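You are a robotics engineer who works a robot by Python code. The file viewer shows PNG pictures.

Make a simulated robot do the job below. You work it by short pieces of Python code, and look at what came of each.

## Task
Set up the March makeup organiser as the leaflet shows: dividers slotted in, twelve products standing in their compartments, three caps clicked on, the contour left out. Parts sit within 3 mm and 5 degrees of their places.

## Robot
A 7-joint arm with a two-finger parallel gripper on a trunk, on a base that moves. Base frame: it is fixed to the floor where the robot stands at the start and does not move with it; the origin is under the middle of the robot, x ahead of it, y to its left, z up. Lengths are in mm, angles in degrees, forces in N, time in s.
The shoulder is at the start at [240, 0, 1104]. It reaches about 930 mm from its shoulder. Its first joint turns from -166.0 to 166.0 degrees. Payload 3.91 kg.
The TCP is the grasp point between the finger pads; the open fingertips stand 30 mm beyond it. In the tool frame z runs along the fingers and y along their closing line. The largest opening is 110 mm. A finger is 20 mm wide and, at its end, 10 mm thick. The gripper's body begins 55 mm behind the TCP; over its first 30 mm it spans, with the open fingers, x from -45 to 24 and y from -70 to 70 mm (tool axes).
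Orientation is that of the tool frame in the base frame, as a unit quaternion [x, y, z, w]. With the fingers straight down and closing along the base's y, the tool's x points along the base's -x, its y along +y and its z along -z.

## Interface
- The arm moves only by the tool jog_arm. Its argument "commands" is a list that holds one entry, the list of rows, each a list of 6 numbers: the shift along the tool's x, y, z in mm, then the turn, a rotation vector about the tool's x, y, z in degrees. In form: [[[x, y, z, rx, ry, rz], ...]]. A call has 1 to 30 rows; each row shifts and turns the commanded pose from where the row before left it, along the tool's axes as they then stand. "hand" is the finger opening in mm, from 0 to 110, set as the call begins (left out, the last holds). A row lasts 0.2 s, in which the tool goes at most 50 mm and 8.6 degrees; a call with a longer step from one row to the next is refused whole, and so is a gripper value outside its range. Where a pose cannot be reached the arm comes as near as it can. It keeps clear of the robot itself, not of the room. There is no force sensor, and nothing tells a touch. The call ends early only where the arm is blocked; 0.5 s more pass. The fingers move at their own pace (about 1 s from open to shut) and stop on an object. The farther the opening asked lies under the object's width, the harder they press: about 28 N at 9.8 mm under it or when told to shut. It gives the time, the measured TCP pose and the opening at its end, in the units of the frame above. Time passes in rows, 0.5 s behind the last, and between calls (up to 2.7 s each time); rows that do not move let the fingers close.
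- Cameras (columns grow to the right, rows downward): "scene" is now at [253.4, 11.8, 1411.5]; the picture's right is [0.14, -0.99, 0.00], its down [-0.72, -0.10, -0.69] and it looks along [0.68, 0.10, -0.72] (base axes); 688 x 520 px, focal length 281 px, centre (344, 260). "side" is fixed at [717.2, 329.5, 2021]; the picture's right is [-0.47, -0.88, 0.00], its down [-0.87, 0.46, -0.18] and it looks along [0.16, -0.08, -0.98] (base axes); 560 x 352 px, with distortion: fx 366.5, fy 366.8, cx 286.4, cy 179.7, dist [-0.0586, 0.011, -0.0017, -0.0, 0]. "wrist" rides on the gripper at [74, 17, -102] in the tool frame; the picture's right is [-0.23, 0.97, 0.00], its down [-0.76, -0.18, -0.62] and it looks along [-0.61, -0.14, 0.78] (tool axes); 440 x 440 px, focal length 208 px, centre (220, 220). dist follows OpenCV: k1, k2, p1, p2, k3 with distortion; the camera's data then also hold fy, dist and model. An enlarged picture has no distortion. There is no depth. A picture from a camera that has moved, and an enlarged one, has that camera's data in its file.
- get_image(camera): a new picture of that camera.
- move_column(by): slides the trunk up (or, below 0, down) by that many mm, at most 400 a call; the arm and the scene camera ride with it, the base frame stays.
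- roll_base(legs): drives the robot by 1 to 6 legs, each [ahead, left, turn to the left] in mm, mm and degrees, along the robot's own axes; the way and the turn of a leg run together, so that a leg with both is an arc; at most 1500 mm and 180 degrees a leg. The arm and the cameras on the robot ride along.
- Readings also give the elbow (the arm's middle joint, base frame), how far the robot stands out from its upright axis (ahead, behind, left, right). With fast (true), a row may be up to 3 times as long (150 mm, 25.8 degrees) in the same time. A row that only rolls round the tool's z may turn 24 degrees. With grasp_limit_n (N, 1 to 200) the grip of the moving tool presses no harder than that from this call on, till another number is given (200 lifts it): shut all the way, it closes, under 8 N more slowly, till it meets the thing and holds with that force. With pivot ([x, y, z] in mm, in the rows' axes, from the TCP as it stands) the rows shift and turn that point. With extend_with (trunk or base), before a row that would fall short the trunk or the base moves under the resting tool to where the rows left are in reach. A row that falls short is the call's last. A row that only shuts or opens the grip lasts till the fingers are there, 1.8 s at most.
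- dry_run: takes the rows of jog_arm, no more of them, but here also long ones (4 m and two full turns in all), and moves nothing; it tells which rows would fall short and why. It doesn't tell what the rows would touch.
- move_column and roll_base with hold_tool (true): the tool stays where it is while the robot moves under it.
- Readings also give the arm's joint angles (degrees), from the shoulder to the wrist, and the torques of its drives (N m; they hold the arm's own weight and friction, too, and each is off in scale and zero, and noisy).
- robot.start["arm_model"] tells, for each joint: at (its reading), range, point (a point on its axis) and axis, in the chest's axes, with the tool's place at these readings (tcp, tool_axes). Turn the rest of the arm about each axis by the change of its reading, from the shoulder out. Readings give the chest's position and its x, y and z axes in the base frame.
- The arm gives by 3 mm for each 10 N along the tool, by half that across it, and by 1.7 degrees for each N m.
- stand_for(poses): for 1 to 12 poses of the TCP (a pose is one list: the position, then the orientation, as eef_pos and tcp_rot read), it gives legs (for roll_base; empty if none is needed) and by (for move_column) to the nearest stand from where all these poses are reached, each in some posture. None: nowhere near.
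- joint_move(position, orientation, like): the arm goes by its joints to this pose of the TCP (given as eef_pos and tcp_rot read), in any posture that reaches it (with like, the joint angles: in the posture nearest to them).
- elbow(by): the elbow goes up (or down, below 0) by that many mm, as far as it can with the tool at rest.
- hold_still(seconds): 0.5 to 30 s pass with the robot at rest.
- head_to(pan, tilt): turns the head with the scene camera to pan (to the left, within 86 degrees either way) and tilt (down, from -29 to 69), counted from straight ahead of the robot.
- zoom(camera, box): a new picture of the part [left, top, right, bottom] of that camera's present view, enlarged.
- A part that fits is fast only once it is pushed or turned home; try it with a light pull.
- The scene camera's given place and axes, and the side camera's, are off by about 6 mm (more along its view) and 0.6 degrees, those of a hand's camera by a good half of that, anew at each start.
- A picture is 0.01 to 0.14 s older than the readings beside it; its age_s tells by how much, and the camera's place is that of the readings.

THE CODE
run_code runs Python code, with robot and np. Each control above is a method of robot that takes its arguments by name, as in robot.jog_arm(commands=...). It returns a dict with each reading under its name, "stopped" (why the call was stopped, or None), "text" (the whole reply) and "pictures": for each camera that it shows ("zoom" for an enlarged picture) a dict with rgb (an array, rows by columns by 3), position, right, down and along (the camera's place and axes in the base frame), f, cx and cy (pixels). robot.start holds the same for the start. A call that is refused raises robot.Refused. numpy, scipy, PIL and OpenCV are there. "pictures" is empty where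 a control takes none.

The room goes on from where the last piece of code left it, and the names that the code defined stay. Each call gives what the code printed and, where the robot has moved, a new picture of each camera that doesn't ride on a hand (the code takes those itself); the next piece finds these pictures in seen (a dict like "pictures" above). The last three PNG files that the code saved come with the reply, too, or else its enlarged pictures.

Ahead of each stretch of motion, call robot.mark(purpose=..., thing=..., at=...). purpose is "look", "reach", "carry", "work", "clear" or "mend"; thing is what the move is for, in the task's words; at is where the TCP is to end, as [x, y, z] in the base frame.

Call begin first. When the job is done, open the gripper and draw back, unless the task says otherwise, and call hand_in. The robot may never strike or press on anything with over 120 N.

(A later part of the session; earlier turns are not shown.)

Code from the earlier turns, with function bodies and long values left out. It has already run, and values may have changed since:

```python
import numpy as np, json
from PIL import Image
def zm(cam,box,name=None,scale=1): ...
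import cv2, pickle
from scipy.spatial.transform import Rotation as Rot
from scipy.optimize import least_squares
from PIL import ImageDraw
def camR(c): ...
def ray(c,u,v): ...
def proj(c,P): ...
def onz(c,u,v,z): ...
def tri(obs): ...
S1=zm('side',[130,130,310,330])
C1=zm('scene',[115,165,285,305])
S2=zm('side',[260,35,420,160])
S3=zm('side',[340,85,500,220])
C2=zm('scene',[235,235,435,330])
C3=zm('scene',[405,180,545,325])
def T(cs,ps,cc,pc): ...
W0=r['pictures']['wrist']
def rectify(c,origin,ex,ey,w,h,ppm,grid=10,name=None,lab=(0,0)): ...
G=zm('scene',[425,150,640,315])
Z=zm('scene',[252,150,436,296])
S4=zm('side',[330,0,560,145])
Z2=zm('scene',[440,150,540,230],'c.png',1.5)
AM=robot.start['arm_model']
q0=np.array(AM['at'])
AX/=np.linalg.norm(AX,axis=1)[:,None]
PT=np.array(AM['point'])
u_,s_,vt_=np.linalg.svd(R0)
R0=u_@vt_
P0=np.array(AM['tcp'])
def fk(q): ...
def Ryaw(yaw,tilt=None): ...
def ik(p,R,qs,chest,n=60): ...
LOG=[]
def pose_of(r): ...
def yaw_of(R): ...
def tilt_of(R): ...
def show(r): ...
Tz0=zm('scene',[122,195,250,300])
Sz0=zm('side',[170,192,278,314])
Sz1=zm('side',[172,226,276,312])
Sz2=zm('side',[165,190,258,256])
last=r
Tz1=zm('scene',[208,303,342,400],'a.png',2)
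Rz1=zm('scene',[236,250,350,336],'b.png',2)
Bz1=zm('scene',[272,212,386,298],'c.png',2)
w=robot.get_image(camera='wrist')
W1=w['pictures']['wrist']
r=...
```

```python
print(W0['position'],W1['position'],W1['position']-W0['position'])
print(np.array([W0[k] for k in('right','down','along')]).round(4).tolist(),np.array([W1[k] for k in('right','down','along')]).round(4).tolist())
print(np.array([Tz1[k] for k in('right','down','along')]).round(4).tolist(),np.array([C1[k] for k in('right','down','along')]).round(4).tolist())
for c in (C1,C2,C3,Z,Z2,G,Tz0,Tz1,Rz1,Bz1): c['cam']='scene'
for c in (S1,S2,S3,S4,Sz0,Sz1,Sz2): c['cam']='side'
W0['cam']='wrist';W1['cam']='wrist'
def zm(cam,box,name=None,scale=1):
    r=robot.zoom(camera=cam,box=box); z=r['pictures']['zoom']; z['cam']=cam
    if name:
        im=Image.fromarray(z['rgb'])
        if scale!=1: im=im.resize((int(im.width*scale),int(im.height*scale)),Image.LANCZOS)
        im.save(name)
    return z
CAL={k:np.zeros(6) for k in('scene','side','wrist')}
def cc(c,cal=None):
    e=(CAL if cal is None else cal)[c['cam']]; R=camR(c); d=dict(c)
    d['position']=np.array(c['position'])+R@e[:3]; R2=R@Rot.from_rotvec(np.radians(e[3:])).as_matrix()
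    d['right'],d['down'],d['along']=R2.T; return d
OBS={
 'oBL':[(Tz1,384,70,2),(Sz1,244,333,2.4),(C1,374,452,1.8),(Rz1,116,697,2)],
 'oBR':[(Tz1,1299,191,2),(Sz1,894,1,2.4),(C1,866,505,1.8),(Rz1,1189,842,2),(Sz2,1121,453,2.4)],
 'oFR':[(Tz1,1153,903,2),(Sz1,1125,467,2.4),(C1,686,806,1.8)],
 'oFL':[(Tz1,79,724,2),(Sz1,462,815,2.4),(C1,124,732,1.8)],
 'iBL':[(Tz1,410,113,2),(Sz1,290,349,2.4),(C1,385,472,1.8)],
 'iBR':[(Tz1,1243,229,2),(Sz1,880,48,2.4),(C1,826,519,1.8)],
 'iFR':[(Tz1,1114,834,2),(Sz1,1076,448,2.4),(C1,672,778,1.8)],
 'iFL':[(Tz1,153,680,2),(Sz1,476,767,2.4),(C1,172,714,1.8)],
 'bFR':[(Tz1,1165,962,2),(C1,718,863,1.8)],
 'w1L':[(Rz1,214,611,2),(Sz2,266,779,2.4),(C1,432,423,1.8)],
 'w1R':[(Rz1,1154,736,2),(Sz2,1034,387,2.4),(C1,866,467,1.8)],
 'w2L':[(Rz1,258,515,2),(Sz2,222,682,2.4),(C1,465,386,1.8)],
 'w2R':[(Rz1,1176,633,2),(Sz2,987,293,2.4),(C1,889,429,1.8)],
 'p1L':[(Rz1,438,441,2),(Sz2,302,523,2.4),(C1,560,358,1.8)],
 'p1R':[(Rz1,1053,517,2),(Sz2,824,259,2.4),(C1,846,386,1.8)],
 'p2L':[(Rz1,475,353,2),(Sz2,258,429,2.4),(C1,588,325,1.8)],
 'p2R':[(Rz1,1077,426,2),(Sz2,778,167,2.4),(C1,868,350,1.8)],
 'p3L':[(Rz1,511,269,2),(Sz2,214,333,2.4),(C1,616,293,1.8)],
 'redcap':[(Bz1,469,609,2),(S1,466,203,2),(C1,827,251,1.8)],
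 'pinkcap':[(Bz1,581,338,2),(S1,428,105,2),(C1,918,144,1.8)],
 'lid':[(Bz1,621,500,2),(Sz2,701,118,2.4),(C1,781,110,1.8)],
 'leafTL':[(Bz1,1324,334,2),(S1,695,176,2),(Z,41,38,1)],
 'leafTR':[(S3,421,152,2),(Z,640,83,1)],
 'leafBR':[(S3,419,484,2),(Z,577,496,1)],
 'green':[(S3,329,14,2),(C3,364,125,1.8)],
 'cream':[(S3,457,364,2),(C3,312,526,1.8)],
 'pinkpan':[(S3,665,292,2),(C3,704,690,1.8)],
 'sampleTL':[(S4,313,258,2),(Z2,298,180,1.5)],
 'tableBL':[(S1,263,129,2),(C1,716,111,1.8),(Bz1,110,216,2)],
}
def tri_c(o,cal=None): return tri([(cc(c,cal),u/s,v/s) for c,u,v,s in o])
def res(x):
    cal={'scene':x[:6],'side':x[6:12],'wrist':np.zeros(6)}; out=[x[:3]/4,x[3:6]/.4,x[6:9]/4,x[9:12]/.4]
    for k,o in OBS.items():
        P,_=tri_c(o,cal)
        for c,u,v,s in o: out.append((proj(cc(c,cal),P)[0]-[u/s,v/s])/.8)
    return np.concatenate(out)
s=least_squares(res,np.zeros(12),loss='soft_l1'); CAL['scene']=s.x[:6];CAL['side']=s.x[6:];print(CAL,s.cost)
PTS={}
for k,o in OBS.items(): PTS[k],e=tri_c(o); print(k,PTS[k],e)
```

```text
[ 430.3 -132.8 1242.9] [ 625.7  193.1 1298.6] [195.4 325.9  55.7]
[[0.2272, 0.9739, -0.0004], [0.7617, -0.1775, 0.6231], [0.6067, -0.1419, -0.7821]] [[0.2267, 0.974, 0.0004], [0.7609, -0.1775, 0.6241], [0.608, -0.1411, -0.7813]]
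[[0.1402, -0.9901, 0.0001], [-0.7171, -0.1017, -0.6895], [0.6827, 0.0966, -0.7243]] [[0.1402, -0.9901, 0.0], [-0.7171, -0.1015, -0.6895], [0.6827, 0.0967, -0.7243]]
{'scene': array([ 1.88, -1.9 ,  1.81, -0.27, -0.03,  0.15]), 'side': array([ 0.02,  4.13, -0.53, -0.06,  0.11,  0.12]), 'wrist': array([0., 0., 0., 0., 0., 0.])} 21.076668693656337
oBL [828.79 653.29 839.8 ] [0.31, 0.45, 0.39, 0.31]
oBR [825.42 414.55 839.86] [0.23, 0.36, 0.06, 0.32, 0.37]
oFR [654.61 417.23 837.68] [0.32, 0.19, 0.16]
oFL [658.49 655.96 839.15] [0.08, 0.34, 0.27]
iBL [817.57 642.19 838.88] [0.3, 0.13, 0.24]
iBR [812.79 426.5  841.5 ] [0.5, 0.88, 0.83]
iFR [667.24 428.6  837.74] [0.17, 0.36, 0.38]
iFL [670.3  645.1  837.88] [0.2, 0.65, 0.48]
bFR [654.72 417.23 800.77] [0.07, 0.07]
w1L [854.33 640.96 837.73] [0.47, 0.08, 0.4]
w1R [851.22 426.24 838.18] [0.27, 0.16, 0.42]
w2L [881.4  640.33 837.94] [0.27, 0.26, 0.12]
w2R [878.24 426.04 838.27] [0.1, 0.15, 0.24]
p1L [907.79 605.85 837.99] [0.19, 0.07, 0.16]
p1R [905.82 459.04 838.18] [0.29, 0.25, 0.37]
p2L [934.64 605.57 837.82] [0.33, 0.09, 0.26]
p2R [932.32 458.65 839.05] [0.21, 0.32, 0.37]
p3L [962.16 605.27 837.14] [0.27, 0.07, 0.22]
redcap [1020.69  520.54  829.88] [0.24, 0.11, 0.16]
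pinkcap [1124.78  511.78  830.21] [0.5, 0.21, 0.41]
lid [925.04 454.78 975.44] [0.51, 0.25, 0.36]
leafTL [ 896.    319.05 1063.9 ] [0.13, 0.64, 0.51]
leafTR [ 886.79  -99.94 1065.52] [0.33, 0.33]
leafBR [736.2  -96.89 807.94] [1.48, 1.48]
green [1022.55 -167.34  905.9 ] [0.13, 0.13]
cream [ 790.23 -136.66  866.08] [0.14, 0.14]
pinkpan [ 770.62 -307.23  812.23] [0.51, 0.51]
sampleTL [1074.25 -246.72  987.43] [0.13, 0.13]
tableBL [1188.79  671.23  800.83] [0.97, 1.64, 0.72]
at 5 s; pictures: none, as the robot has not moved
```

```python
from scipy.spatial.transform import Slerp
CMD=[np.array([699.8,176.1,1196.7]),Ryaw(0)]
def dense(start,wps,blend=40):
    P=[np.array(start[0],float)]+[np.array(w[0],float) for w in wps]
    Rs=[start[1]]+[(Ryaw(w[1]) if np.isscalar(w[1]) else w[1]) for w in wps]
    B=[0]+[(w[2] if len(w)>2 else blend) for w in wps]
    sl=Slerp(np.arange(len(P)),Rot.from_matrix(np.array(Rs)))
    L=[max(np.linalg.norm(P[i+1]-P[i]),1e-6) for i in range(len(P)-1)]
    pos=lambda u:np.array([np.interp(u,np.arange(len(P)),np.array(P)[:,k]) for k in range(3)])
    ps=[P[0]];us=[0.];cur=0.
    for i in range(1,len(P)):
        if i<len(P)-1 and B[i]>0:
            a=i-min(B[i]/L[i-1],.5);b=i+min(B[i]/L[i],.5)
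        else: a=b=i
        for u in np.linspace(cur,a,40)[1:]: ps.append(pos(u));us.append(u)
        if b>a:
            for t in np.linspace(0,1,25)[1:]:
                ps.append((1-t)**2*pos(a)+2*t*(1-t)*P[i]+t*t*pos(b));us.append((1-t)**2*a+2*t*(1-t)*i+t*t*b)
        cur=b
    return np.array(ps),sl(np.clip(us,0,len(P)-1))
def plan(wps,start=None,v=47,w=8,acc=20,dec=12,blend=40):
    start=start or CMD
    ps,Rs=dense(start,wps,blend)
    dl=np.linalg.norm(np.diff(ps,axis=0),axis=1);da=np.degrees((Rs[:-1].inv()*Rs[1:]).magnitude())
    ds=np.maximum(np.maximum(dl,da*v/w),1e-9);s=np.r_[0,np.cumsum(ds)];S=s[-1]
    ss=np.linspace(0,S,2001);sm=(ss[1:]+ss[:-1])/2
    vv=np.minimum(v,np.minimum(np.sqrt(2*acc*sm),np.sqrt(2*dec*(S-sm))))
    t=np.r_[0,np.cumsum(np.diff(ss)/vv)];n=max(1,int(np.ceil(t[-1]-1e-6)))
    sk=np.interp(np.arange(1,n+1)*t[-1]/n,t,ss)
    pk=np.array([np.interp(sk,s,ps[:,k]) for k in range(3)]).T
    Rk=Slerp(s,Rs)(np.clip(sk,0,S)).as_matrix()
    return list(zip(pk,Rk))
def rows_of(poses,start=None):
    p,R=start or CMD;rows=[]
    for p2,R2 in poses:
        rows.append([float(x) for x in np.r_[R.T@(p2-p),np.degrees(Rot.from_matrix(R.T@R2).as_rotvec())].round(4)]);p,R=p2,R2
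    return rows
def run(poses,hand=None,lim=None,quiet=False):
    global last
    for i in range(0,len(poses),30):
        part=poses[i:i+30];kw={}
        if hand is not None and i==0: kw['hand']=float(hand)
        if lim is not None and i==0: kw['grasp_limit_n']=lim
        last=robot.jog_arm(commands=[rows_of(part)],**kw)
        CMD[0],CMD[1]=part[-1][0].copy(),part[-1][1].copy()
        p,R=pose_of(last);LOG.append((CMD[0].copy(),CMD[1].copy(),{k:v for k,v in last.items() if k!='pictures'}))
        if not quiet or last['stopped']:
            show(last);print('   meas-cmd',p-CMD[0],np.degrees(Rot.from_matrix(R@CMD[1].T).as_rotvec()))
        if last['stopped']:
            print(last['text']);raise RuntimeError('stopped')
    return last
def go(wps,hand=None,lim=None,quiet=False,**kw): return run(plan(wps,**kw),hand,lim,quiet)
def grip(wd,lim=None,quiet=False): return run([(CMD[0].copy(),CMD[1].copy())],wd,lim,quiet)
def dry(wps,**kw):
    rows=rows_of(plan(wps,**kw));print(len(rows),'rows');r=robot.dry_run(commands=[rows[:30]]);print(r['text']);return r
def simq(poses,q=None,chest=None):
    q=np.array(q if q is not None else last['joint angles']);chest=np.array(chest if chest is not None else last['chest position']);out=[]
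    for p,R in poses:
        q,e,pts=ik(p,R,q,chest);out.append((q.copy(),e,pts))
    return out
wp=[([790,470,1130],-60),([852.8,533.6,1010],-90.8)]
r=dry(wp);print({k:v for k,v in r.items() if k not in('text','pictures')})
for q,e,pts in simq(plan(wp+[([852.8,533.6,852],-90.8)]))[::3]: print(q,round(e,1),pts[3],pts[5])
```

```text
15 rows
every row is in reach
{'stopped': None, 'every row is in reach': ''}
[  93.63  102.84  -53.26  126.29  -56.13  109.79 -135.15] 0.0 [ 439.75  -20.02 1259.34] [ 702.6   185.11 1399.66]
[  83.12  114.55  -60.41  129.08  -52.55   94.98 -103.29] 0.0 [ 502.3    13.15 1324.18] [ 733.64  286.25 1376.7 ]
[ 64.38 128.73 -73.24 125.27 -49.37  79.76 -70.92] 0.0 [ 582.6    94.54 1391.96] [ 769.09  401.73 1350.49]
[ 40.98 135.38 -94.43 117.76 -49.19  67.7  -43.89] 0.0 [ 648.9   186.86 1413.09] [ 809.55  489.75 1297.71]
[  22.34  129.07 -115.12  110.82  -56.11   57.85  -19.79] 0.0 [ 712.86  247.16 1374.07] [ 851.2   531.94 1199.07]
[  14.61  118.66 -127.82  109.42  -68.47   48.16  -12.7 ] 0.0 [ 756.24  272.1  1312.46] [ 852.82  533.59 1081.9 ]
at 5 s; pictures: scene, side
```

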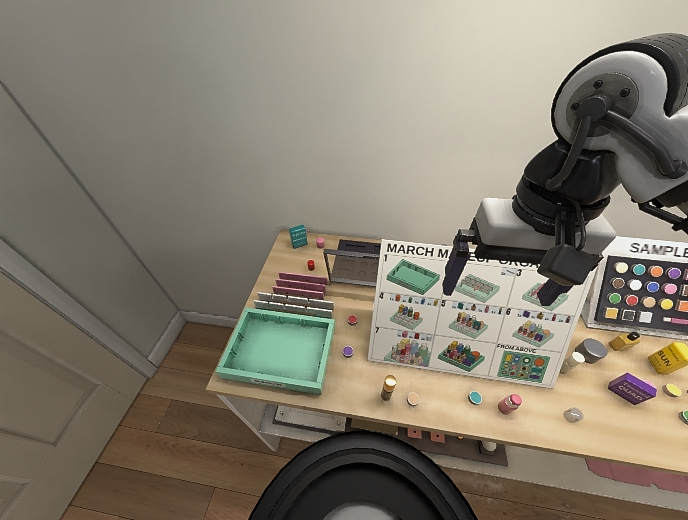

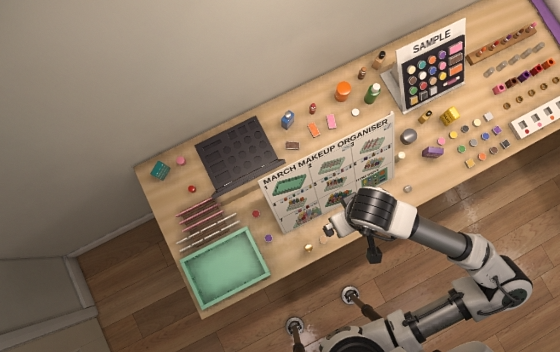

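```python
SHOTS={}
def wshot(tag,boxes=([0,0,440,440],),save=True,scale=2.5):
    out=[]
    for i,b in enumerate(boxes):
        if list(b)==[0,0,440,440]:
            z=robot.get_image(camera='wrist')['pictures']['wrist'];z['cam']='wrist'
        else: z=zm('wrist',list(b))
        z['cmd']=(CMD[0].copy(),CMD[1].copy());z['meas']=pose_of(last);z['tag']=tag;z['w']=last['gripper_width'];out.append(z)
        if save and i<3: Image.fromarray(z['rgb']).resize((int(440*scale),int(440*scale)),Image.LANCZOS).save('abc'[i]+'.png')
    SHOTS[tag]=out;return out
robot.mark(purpose='reach',thing='long divider',at=[853,534,852])
go(wp,hand=16)
zs=wshot('w1_hi',([0,0,440,440],[110,40,330,260],[40,60,200,220]))
print(zs[0]['position'],CMD[0]+CMD[1]@np.array([74,17,-102]))
```

```text
t 8.0 p [ 853.1  532.5 1009.8] yaw -90.81 tilt [ 0. -0.] w 16.1 stopped None
   q [29.2, 104.0, -91.7, 110.0, -77.3, 83.8, -9.3] elbow [756.0, 186.0, 1244.1] base [195.6, 324.6, 0.2] chest [333.7, 327.5, 1159.2] tq [0.22, 15.62, 7.72, -1.81, -0.03, -0.17, 0.05]
   meas-cmd [ 0.3 -1.1 -0.2] [ 0.    0.   -0.01]
[ 870.8  607.4 1108.9] [ 870.83  607.36 1112.  ]
at 8 s; pictures: scene, side, a.png, b.png, c.png
```

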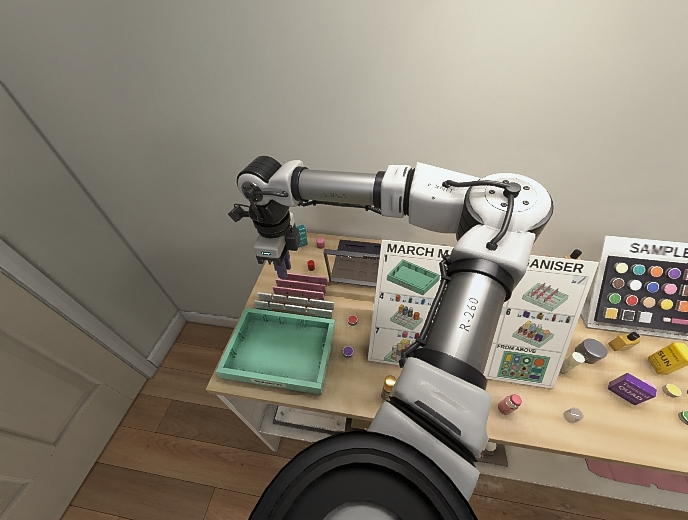

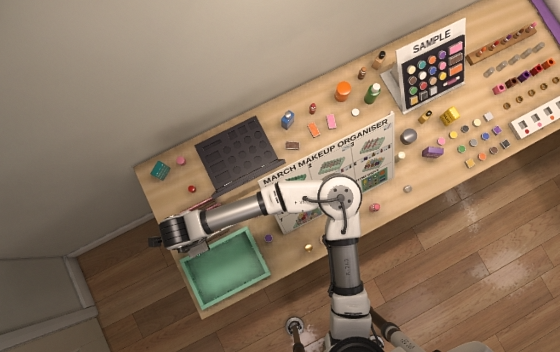

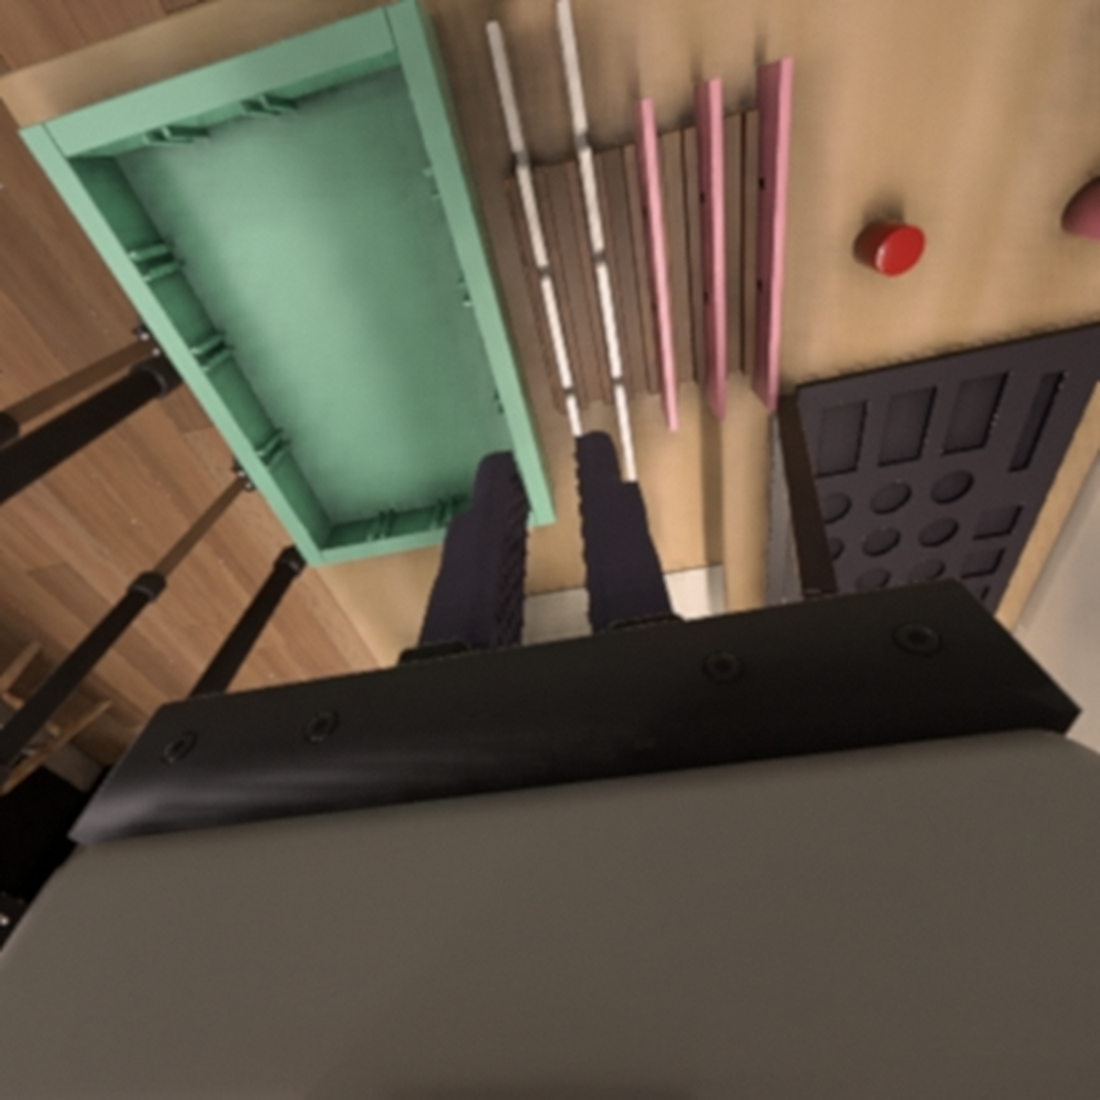

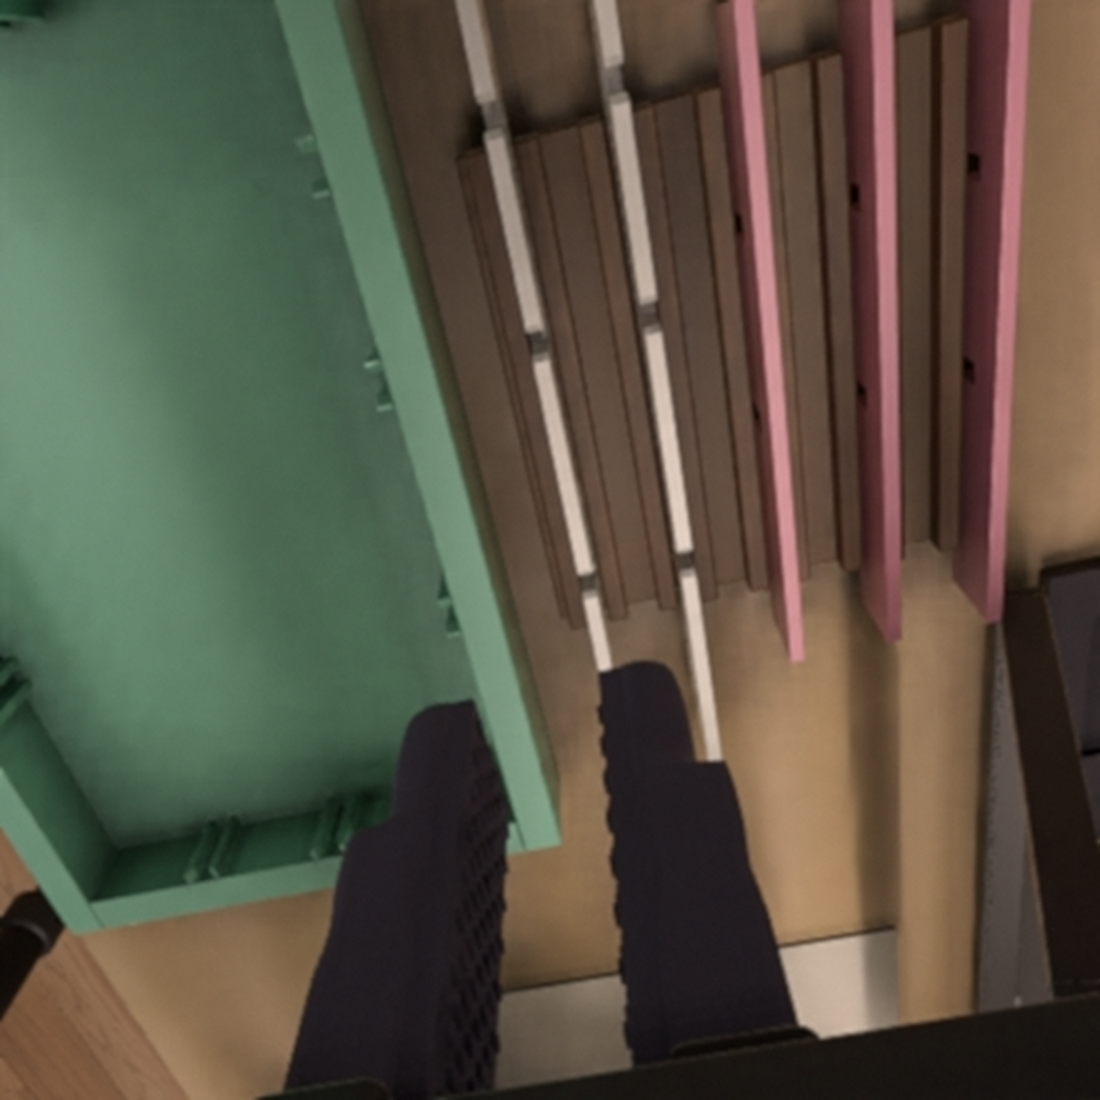

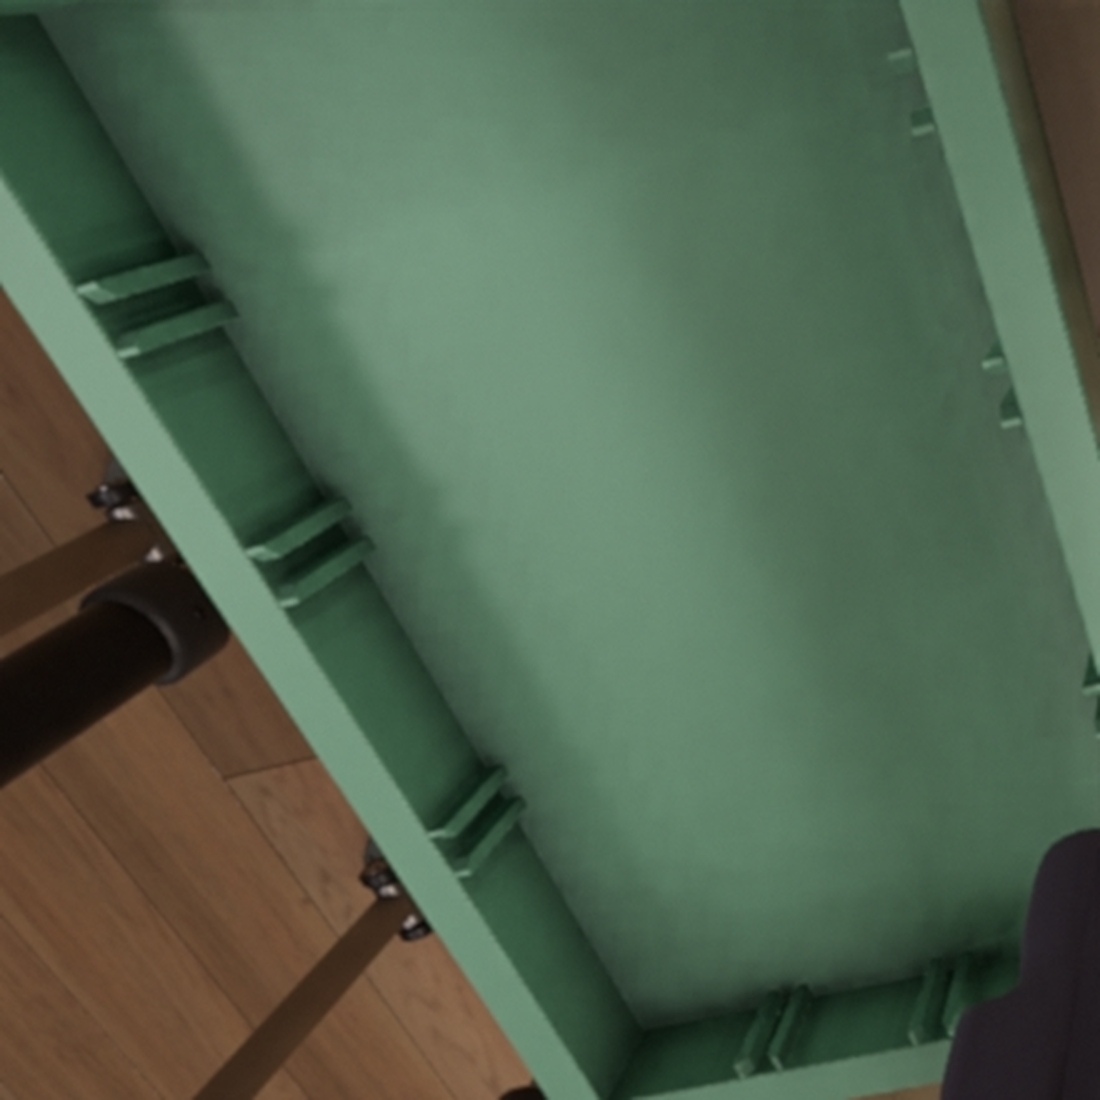

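```python
for z in zs: print(z['position'],z['age_s'],np.array([z[k] for k in('right','down','along')]).round(4).tolist())
print(last['eef_pos'],last['tcp_rot'])
TILES=[[0,0,150,150],[140,0,290,150],[280,0,430,150],[40,110,190,260],[170,110,320,260]]
zs2=wshot('w1_hi2',TILES,save=False)
F16=zm('wrist',[165,160,275,270],'a.png',2.5)
Image.fromarray(W0['rgb'][150:290,60:200]).resize((1120,1120),Image.BICUBIC).save('b.png')
Hs=zm('scene',[215,150,345,290],'c.png',2)
print(zs2[0]['position'])
```

```text
[ 870.8  607.4 1108.9] 0.093 [[0.9707, -0.2405, 0.0002], [-0.188, -0.7585, 0.6239], [-0.15, -0.6056, -0.7815]]
[ 870.8  607.4 1108.9] 0.093 [[0.9707, -0.2405, 0.0002], [-0.188, -0.7585, 0.6239], [-0.15, -0.6056, -0.7815]]
[ 870.8  607.4 1108.9] 0.093 [[0.9707, -0.2405, 0.0002], [-0.188, -0.7585, 0.6239], [-0.15, -0.6056, -0.7815]]
[853.1, 532.5, 1009.8] [0.712, 0.702, 0.0, 0.0]
[ 870.8  607.4 1108.9]
at 8 s; pictures: a.png, b.png, c.png
```

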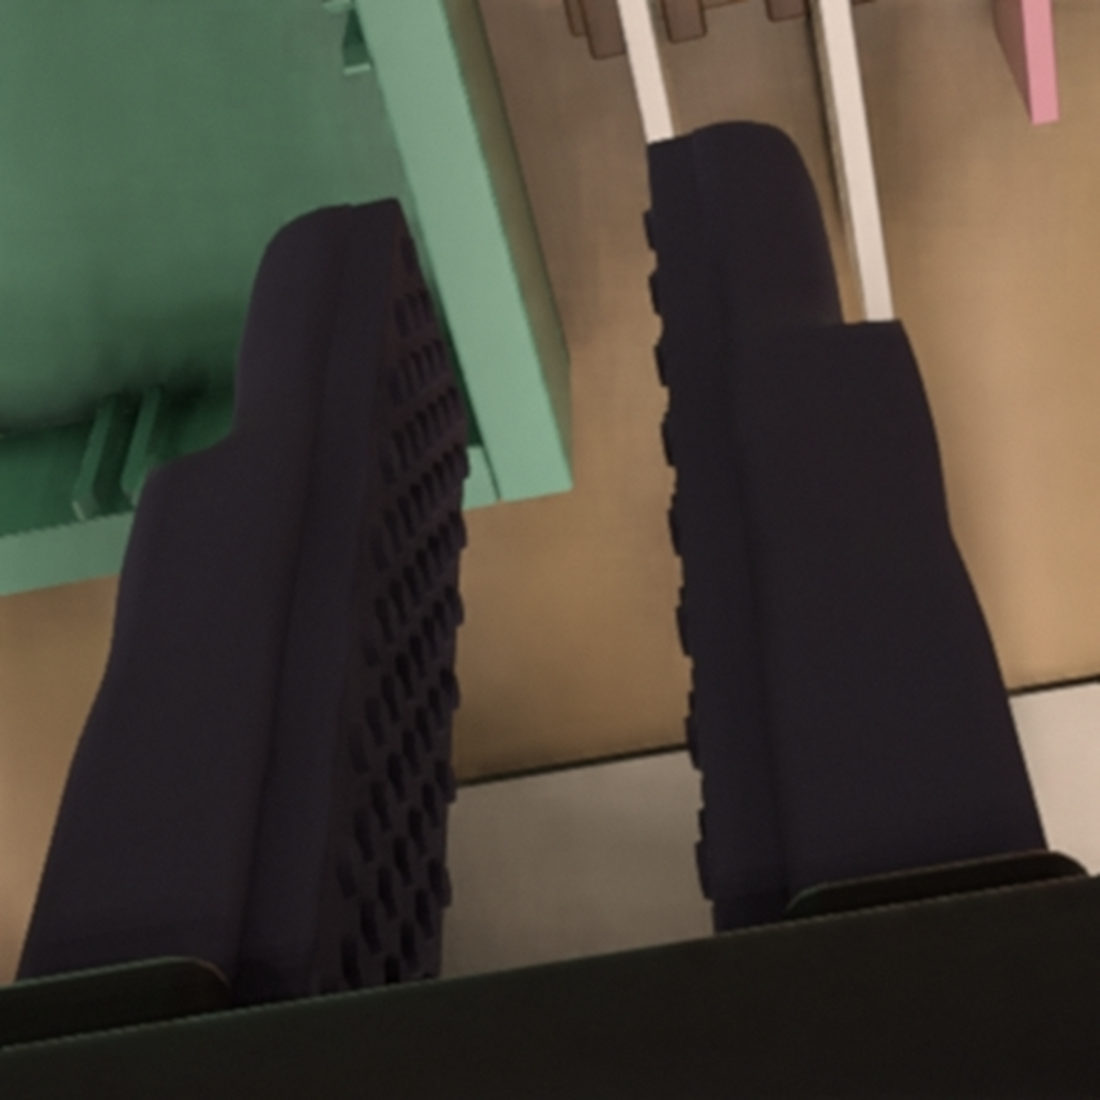

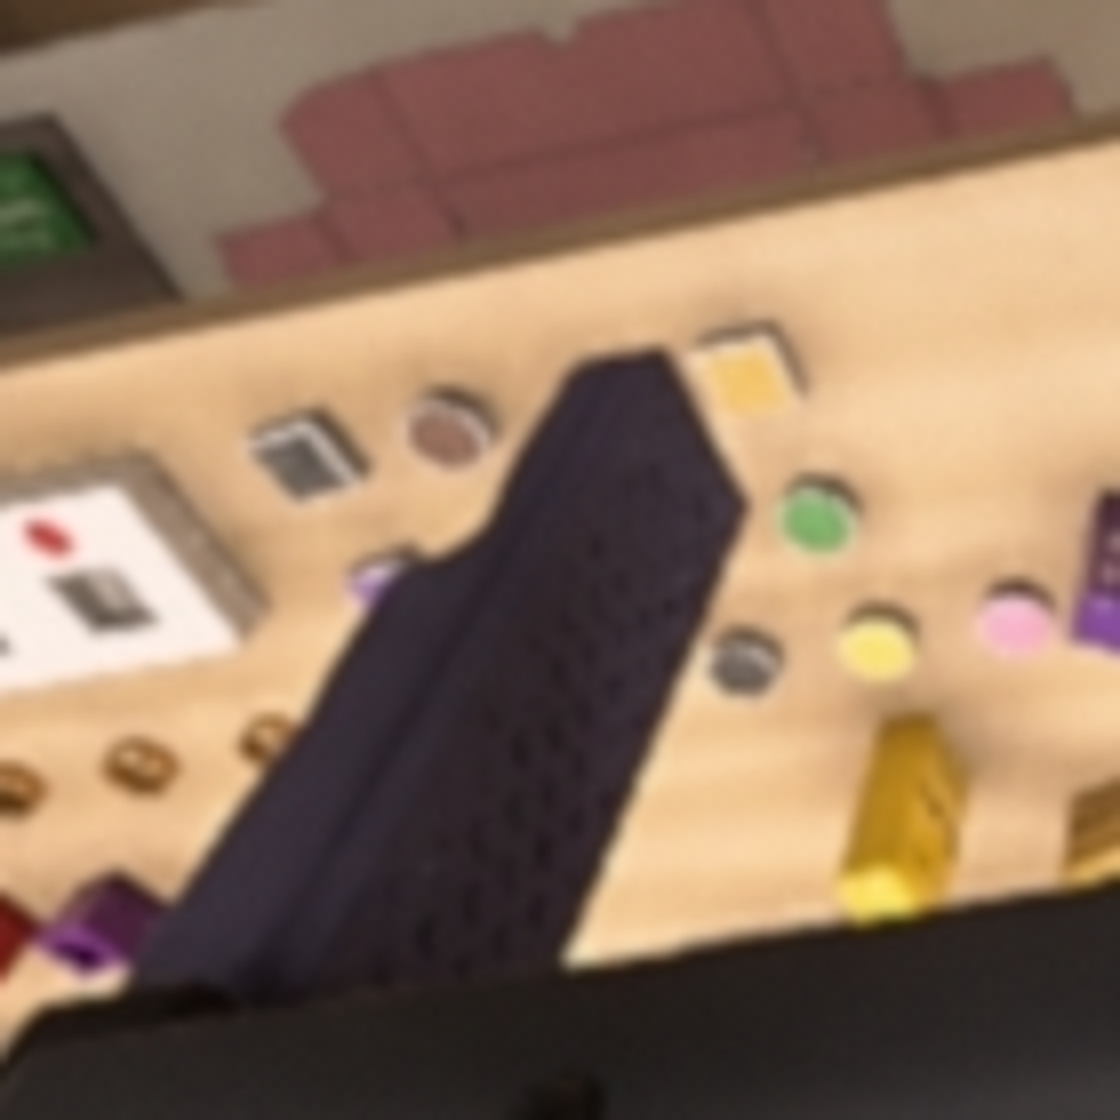

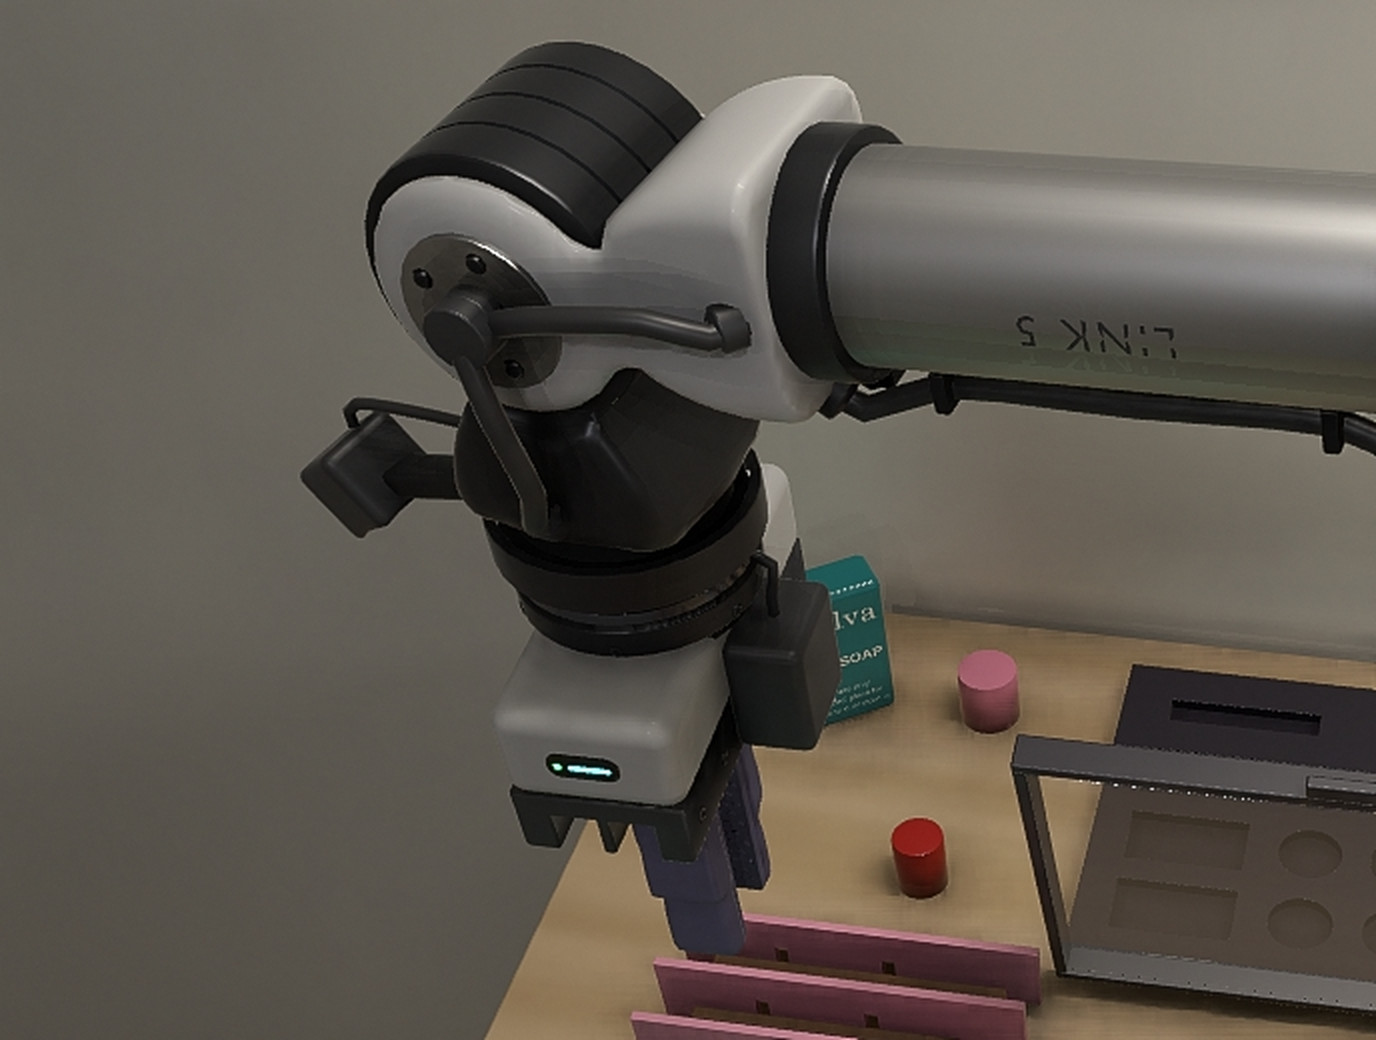

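```python
MP=np.array([74.,17,-102])
al=np.array([-0.6063,-0.1413,0.7826]);ri=np.array([-0.2269,0.9739,0.]);al/=np.linalg.norm(al);ri-=al*(ri@al);ri/=np.linalg.norm(ri);MR=np.array([ri,np.cross(al,ri),al]).T
def wcam(z,tool=None,cal=None):
    e=(CAL if cal is None else cal)['wrist']
    p,R=tool if tool is not None else z['tool']
    d=dict(z);d['position']=p+R@(MP+e[:3]);d['right'],d['down'],d['along']=(R@MR@Rot.from_rotvec(np.radians(e[3:])).as_matrix()).T;return d
I3=(np.zeros(3),np.eye(3))
full=dict(f=W0['f'],cx=220.,cy=220.)
def f16(u,v): return (165+u/10,160+v/10)
FP=[((1,-1,16.1),f16(397,199)),((1,1,16.1),f16(647,143)),((1,-1,109.8),(142.9,193.4)),((-1,-1,109.8),(153.75,213.1)),((1,1,109.8),(299.4,159.7)),((-1,1,109.8),(299.6,185.1))]
FL=[((1,1,16.1),f16(714,930)),((1,-1,16.1),f16(317,993)),((-1,-1,109.8),(130.25,270.6)),((-1,1,109.8),(332.3,237.9)),((1,1,109.8),(356.5,234))]
def linedist(c,A,B,uv):
    a,b=proj(c,np.array([A,B]));n=np.array([b[1]-a[1],a[0]-b[0]]);n/=np.linalg.norm(n);return (np.array(uv)-a)@n
def fres(e,g):
    c=wcam(full,I3,{'wrist':e});out=[]
    for (sx,sy,w),uv in FP: out+=list((proj(c,[sx*g[0],sy*(w/2+g[1]),g[2]])[0]-uv)/.2)
    for (sx,sy,w),uv in FL: out.append(linedist(c,[sx*g[0],sy*(w/2+g[1]),30],[sx*g[0],sy*(w/2+g[1]),-30],uv)/.3)
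    return np.r_[out,(g[0]-10)/.7,(g[1]-.5)/.7,(g[2]-30)/.7,e[:3]/2.5,e[3:]/.3]
s=least_squares(lambda x:fres(x[:6],x[6:]),np.r_[np.zeros(6),10,.5,30]);print(s.x,s.cost);print(s.fun)
print(np.sqrt(np.diag(np.linalg.inv(s.jac.T@s.jac))))
CAL['wrist']=s.x[:6];FG=s.x[6:]
for z in zs+zs2: z['tool']=((z['cmd'][0]+z['meas'][0])/2,z['cmd'][1])
Wh=zs[0]
rectify(wcam(Wh),[1000,680,838.5],[0,-1,0],[-1,0,0],290,370,3.4,name='a.png')
```

```text
[ 0.08 -0.76  1.01 -0.07  0.32  0.06  9.49  0.7  29.92] 10.189369850746104
[ 1.13 -0.12 -0.81  1.76 -0.11 -1.78  0.11  1.37  1.14  0.38 -1.02 -1.57 -0.68  1.54 -0.58  0.2  -0.11 -0.74  0.29 -0.11  0.03 -0.3   0.41 -0.24  1.06  0.21]
[0.29 0.19 0.75 0.13 0.08 0.06 0.06 0.08 0.67]
at 8 s; pictures: a.png
```

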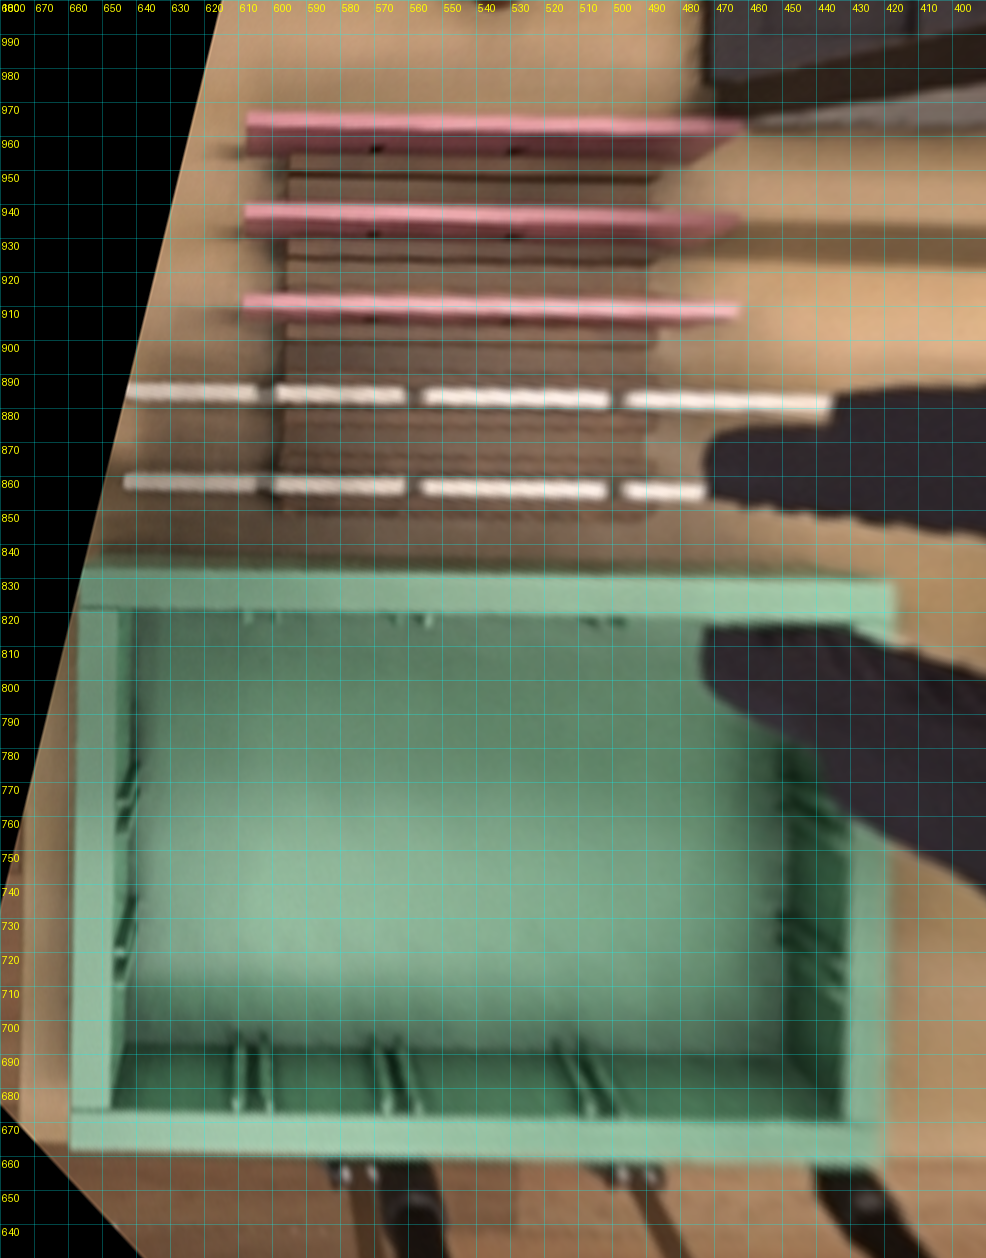

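```python
from scipy.ndimage import map_coordinates, gaussian_filter1d
from scipy.spatial import ConvexHull
def boxpts(x0,x1,y0,y1,z0,z1): return np.array([[x,y,z] for x in(x0,x1) for y in(y0,y1) for z in(z0,z1)],float)
def gripmask(z,extra=()):
    H,W=z['rgb'].shape[:2];m=np.zeros((H,W),np.uint8)
    if z['cam']!='wrist': return m
    c=wcam(z,I3);h=z['w']/2
    bs=[boxpts(-24,24.5,-62,62,-75,-54)]
    for s in(1,-1): bs+=[boxpts(-11,11,s*(h-.5),s*(h+11),0,31),boxpts(-11,11,s*(h-.5),s*(h+17),-60,5)]
    for b in list(bs)+list(extra):
        q=proj(c,b);cv2.fillConvexPoly(m,np.clip(q[ConvexHull(q).vertices],-2e4,2e4).astype(np.int32),1)
    k=int(3*z['f']/208)*2+1
    return cv2.dilate(m,np.ones((k,k),np.uint8))
def findedge(z,uv,nrm,R,minmag=4,pol=0):
    # uv,nrm: Nx2 ; returns offsets along normal, magnitude
    img=z.setdefault('_f',z['rgb'].astype('f'));t=np.arange(-R-3,R+3.01,.5);tan=np.c_[-nrm[:,1],nrm[:,0]]
    prof=0
    for k in(-2,-1,0,1,2):
        P=uv[:,None,:]+t[None,:,None]*nrm[:,None,:]+k*tan[:,None,:]-.5
        prof=prof+cv2.remap(img,P[...,0].astype('f'),P[...,1].astype('f'),cv2.INTER_LINEAR,borderMode=cv2.BORDER_REPLICATE)/5
    g=gaussian_filter1d(prof,1.6,axis=1,order=1)*2;mag=np.linalg.norm(g,axis=2)
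    if pol: mag=mag*(np.sign(g.sum(2))==pol)
    sc=mag*np.exp(-.5*(t/(R*1.2))**2);i=np.argmax(sc[:,6:-6],axis=1)+6;r=np.arange(len(uv))
    a,b,c=mag[r,i-1],mag[r,i],mag[r,i+1];ok=(b>=minmag)&(b>=a*.98)&(b>=c*.98)&(i>6)&(i<len(t)-7)
    d=np.clip(.5*(a-c)/np.minimum(a-2*b+c,-1e-6),-1,1)
    return t[i]+d*.5,b,ok
def measure(z,c,curves,Rmm,mask=None,minmag=4):
    # curves: (P Nx3, T Nx3 tangents) ; returns idx, target uv, normals
    P,Tn=curves[:2];q=(P-c['position'])@camR(c);uv=proj(c,P);t=proj(c,P+Tn*.1)-uv;t/=np.maximum(np.linalg.norm(t,axis=1),1e-9)[:,None];n=np.c_[-t[:,1],t[:,0]]
    H,W=z['rgb'].shape[:2];ok=(q[:,2]>20)&(uv[:,0]>6)&(uv[:,0]<W-6)&(uv[:,1]>6)&(uv[:,1]<H-6)
    if len(curves)>2: ok&=curves[2]
    if mask is not None:
        ii=np.where(ok)[0];ok[ii]=mask[uv[ii,1].astype(int),uv[ii,0].astype(int)]==0
    idx=np.where(ok)[0]
    if len(idx)==0: return idx,np.zeros((0,2)),np.zeros((0,2))
    R=float(np.clip(Rmm*c['f']/np.median(q[idx,2]),1.5,25));R=np.round(R*2)/2
    d,m,k=findedge(z,uv[idx],n[idx],R,minmag)
    return idx[k],(uv[idx]+d[:,None]*n[idx])[k],n[idx][k]
def seg(A,B,n,m=.06):
    A=np.array(A,float);B=np.array(B,float);t=np.linspace(m,1-m,n)[:,None];d=(B-A)/np.linalg.norm(B-A)
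    return A+t*(B-A),np.tile(d,(n,1))
def cat(L): return np.vstack([a[0] for a in L]),np.vstack([a[1] for a in L])
def place(cv,p,R): return (cv[0]@R.T+p,cv[1]@R.T)+tuple(cv[2:])
def Rz(a): return Rot.from_euler('z',a,degrees=True).as_matrix()
def rect(a,b,z,na,nb,m=.06): return [seg([a,-b,z],[a,b,z],nb,m),seg([-a,-b,z],[-a,b,z],nb,m),seg([-a,b,z],[a,b,z],na,m),seg([-a,-b,z],[a,-b,z],na,m)]
def tray_cv(A,B,t): return cat(rect(A,B,0,16,22,.03)+rect(A-t,B-t,0,16,22,.03))
def overlay(z,c,cvs,name,scale=2,found=None):
    I=Image.fromarray(z['rgb']);I=I.resize((int(I.width*scale),int(I.height*scale)),Image.LANCZOS);d=ImageDraw.Draw(I)
    for cv in cvs:
        P=cv[0] if isinstance(cv,tuple) else cv
        if isinstance(cv,tuple) and len(cv)>2: P=P[cv[2]]
        P=P[((P-c['position'])@camR(c))[:,2]>10]
        for u,v in proj(c,P)*scale: d.ellipse([u-1.3,v-1.3,u+1.3,v+1.3],fill=(0,255,255))
    if found is not None:
        for u,v in found*scale: d.ellipse([u-1.3,v-1.3,u+1.3,v+1.3],fill=(255,0,0))
    if name: I.save(name)
    return I
# per-picture fit of the tray alone (x,y,z,yaw; sizes shared), to start the bundle
def fit(pics,model,x0,sig,sched=(3,1.5,1),minmag=4,spx=.5,masks=None):
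    x=np.array(x0,float);x0=x.copy();sig=np.array(sig,float)
    ms=masks or [gripmask(z) for z,c in pics]
    for Rmm in sched:
        M=[measure(z,c,model(x,c),Rmm,m,minmag) for (z,c),m in zip(pics,ms)]
        def res(x):
            out=[(x-x0)/sig]
            for (z,c),(i,uv,n) in zip(pics,M):
                if len(i): out.append(((proj(c,model(x,c)[0][i])-uv)*n).sum(1)/spx)
            return np.concatenate(out)
        s=least_squares(res,x,loss='cauchy',f_scale=1.5,x_scale=np.minimum(sig,1));x=s.x
    r=s.fun[len(x):]*spx
    try: sd=np.sqrt(np.diag(np.linalg.inv(s.jac.T@s.jac)))
    except Exception: sd=None
    return x,dict(n=len(r),med=float(np.median(np.abs(r))) if len(r) else None,inl=float(np.mean(np.abs(r)<1)) if len(r) else None,sd=sd,M=M)
mt=lambda x,c:place(tray_cv(x[4],x[5],x[6]),x[:3],Rz(x[3]))
x,i=fit([(z,wcam(z)) for z in zs+zs2],mt,[745.5,539,838.5,-.8,85.5,119.5,11.7],[5,5,.01,1,2,2,1]);print(x,i['n'],i['med'],i['inl'])
XT=x.copy()
for z in (Tz1,Tz0,Sz1,Sz0):
    x,i=fit([(z,cc(z))],mt,[742,535.5,839,-.8,85.5,119.5,11.7],[5,5,.01,1,2,2,1],sched=(2,1.2,.8));print(x,i['n'],i['med'],i['inl'])
overlay(zs[1],wcam(zs[1]),[mt(XT,None)],'a.png',2.5)
```

```text
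[745.33 538.34 838.5   -0.95  85.66 119.73  11.47] 372 0.17336444840472431 0.9919354838709677
[741.97 535.43 839.    -0.88  85.93 119.62  11.46] 147 0.13710234803099552 1.0
[741.95 535.57 839.    -0.83  86.12 119.82  11.66] 145 0.12295837143164182 1.0
[741.94 535.53 839.    -0.88  85.77 119.68  11.44] 150 0.07204982365726369 1.0
[741.86 535.45 839.    -0.89  85.77 119.73  11.49] 152 0.04185841083687067 1.0
at 8 s; pictures: a.png
```

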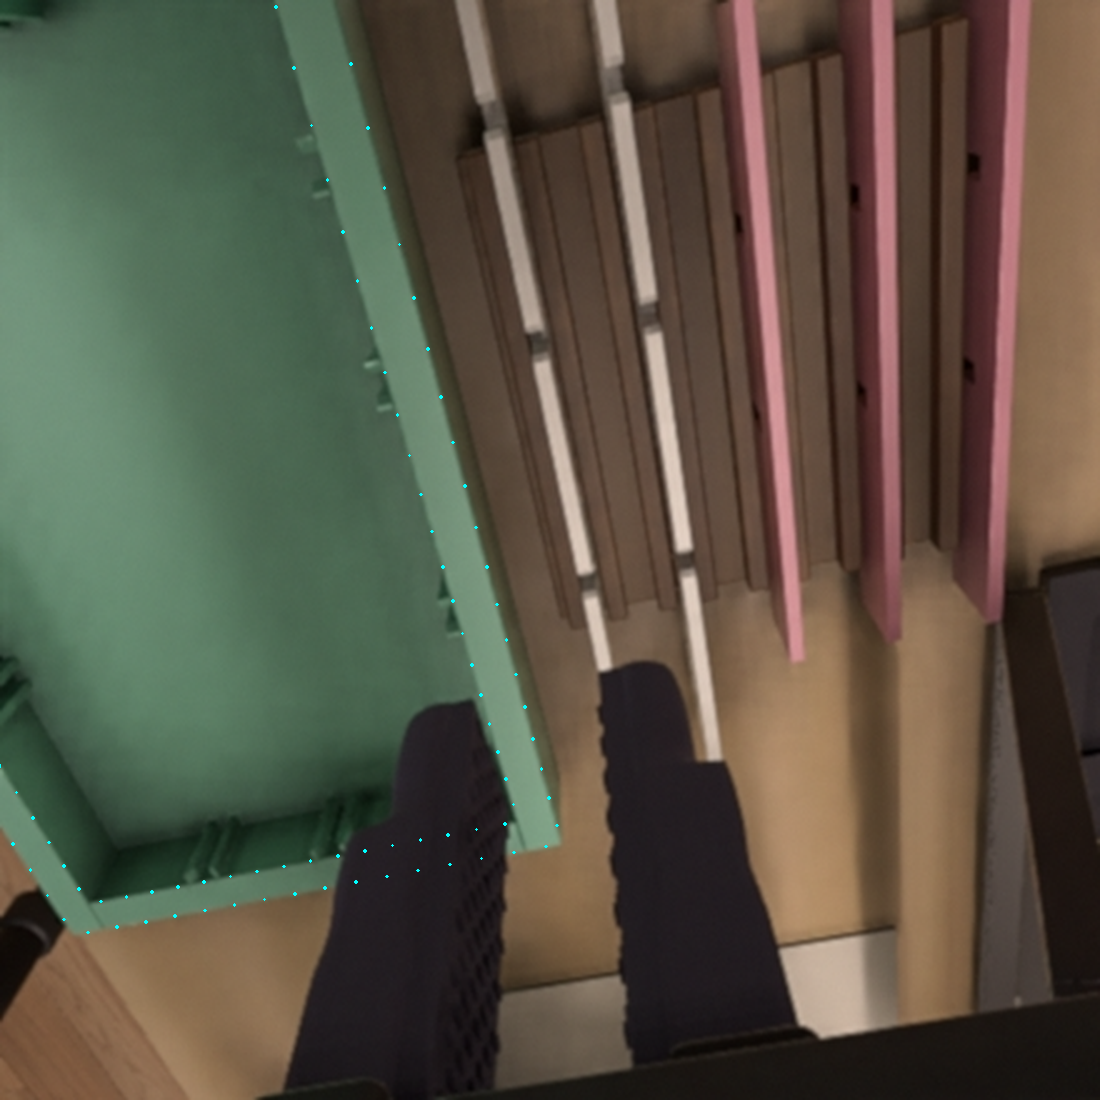

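```python
def rect_local(z,c,p,R,a0,a1,b0,b1,zl,ppm,step=5):
    # picture up = +a (x), picture left = +b (y)
    W=int((b1-b0)*ppm);H=int((a1-a0)*ppm)
    bb,aa=np.meshgrid(b1-(np.arange(W)+.5)/ppm,a1-(np.arange(H)+.5)/ppm)
    P=np.c_[aa.ravel(),bb.ravel(),np.full(aa.size,zl)]@R.T+p;q=proj(c,P)-.5
    im=cv2.remap(z['rgb'],q[:,0].reshape(H,W).astype('f'),q[:,1].reshape(H,W).astype('f'),cv2.INTER_CUBIC)
    I=Image.fromarray(im);d=ImageDraw.Draw(I,'RGBA')
    if step:
        for b in np.arange(np.ceil(b0/step)*step,b1,step):
            u=(b1-b)*ppm;d.line([(u,0),(u,H)],fill=(255,255,0,60));d.text((u+2,1),'%g'%b,fill=(255,255,0,255))
        for a in np.arange(np.ceil(a0/step)*step,a1,step):
            v=(a1-a)*ppm;d.line([(0,v),(W,v)],fill=(255,255,0,60));d.text((1,v+1),'%g'%a,fill=(255,255,0,255))
    return I
def stack(ims,horiz=False,name=None):
    if horiz: I=Image.new('RGB',(sum(i.width+4 for i in ims),max(i.height for i in ims)))
    else: I=Image.new('RGB',(max(i.width for i in ims),sum(i.height+4 for i in ims)))
    o=0
    for i in ims: I.paste(i,(o,0) if horiz else (0,o));o+=(i.width if horiz else i.height)+4
    if name:I.save(name)
    return I
pS=np.array([741.94,535.5,839.]);RS=Rz(-.88);pW=XT[:3];RW=Rz(XT[3])
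stack([rect_local(Sz1,cc(Sz1),pS,RS,64,80,-50,80,-1,10),rect_local(Tz1,cc(Tz1),pS,RS,64,80,-50,80,-1,10),rect_local(Sz1,cc(Sz1),pS,RS,-80,-64,-50,80,-1,10),rect_local(Tz1,cc(Tz1),pS,RS,-80,-64,-50,80,-1,10),rect_local(zs[2],wcam(zs[2]),pW,RW,-80,-64,-50,80,-1,10),rect_local(zs[1],wcam(zs[1]),pW,RW,64,80,-50,80,-1,10)],name='a.png')
stack([rect_local(Sz1,cc(Sz1),pS,RS,-45,25,98,114,-1,14),rect_local(Tz1,cc(Tz1),pS,RS,-45,25,98,114,-1,14),rect_local(zs2[0],wcam(zs2[0]),pW,RW,-45,25,98,114,-1,14),rect_local(Sz1,cc(Sz1),pS,RS,-45,25,-114,-98,-1,14),rect_local(Tz1,cc(Tz1),pS,RS,-45,25,-114,-98,-1,14),rect_local(zs[1],wcam(zs[1]),pW,RW,-45,25,-114,-98,-1,14)],True,name='b.png')
rect_local(Sz2,cc(Sz2),pS,RS,100,230,-115,115,-.8,6,10).save('c.png')
```

```text
at 8 s; pictures: a.png, b.png, c.png
```

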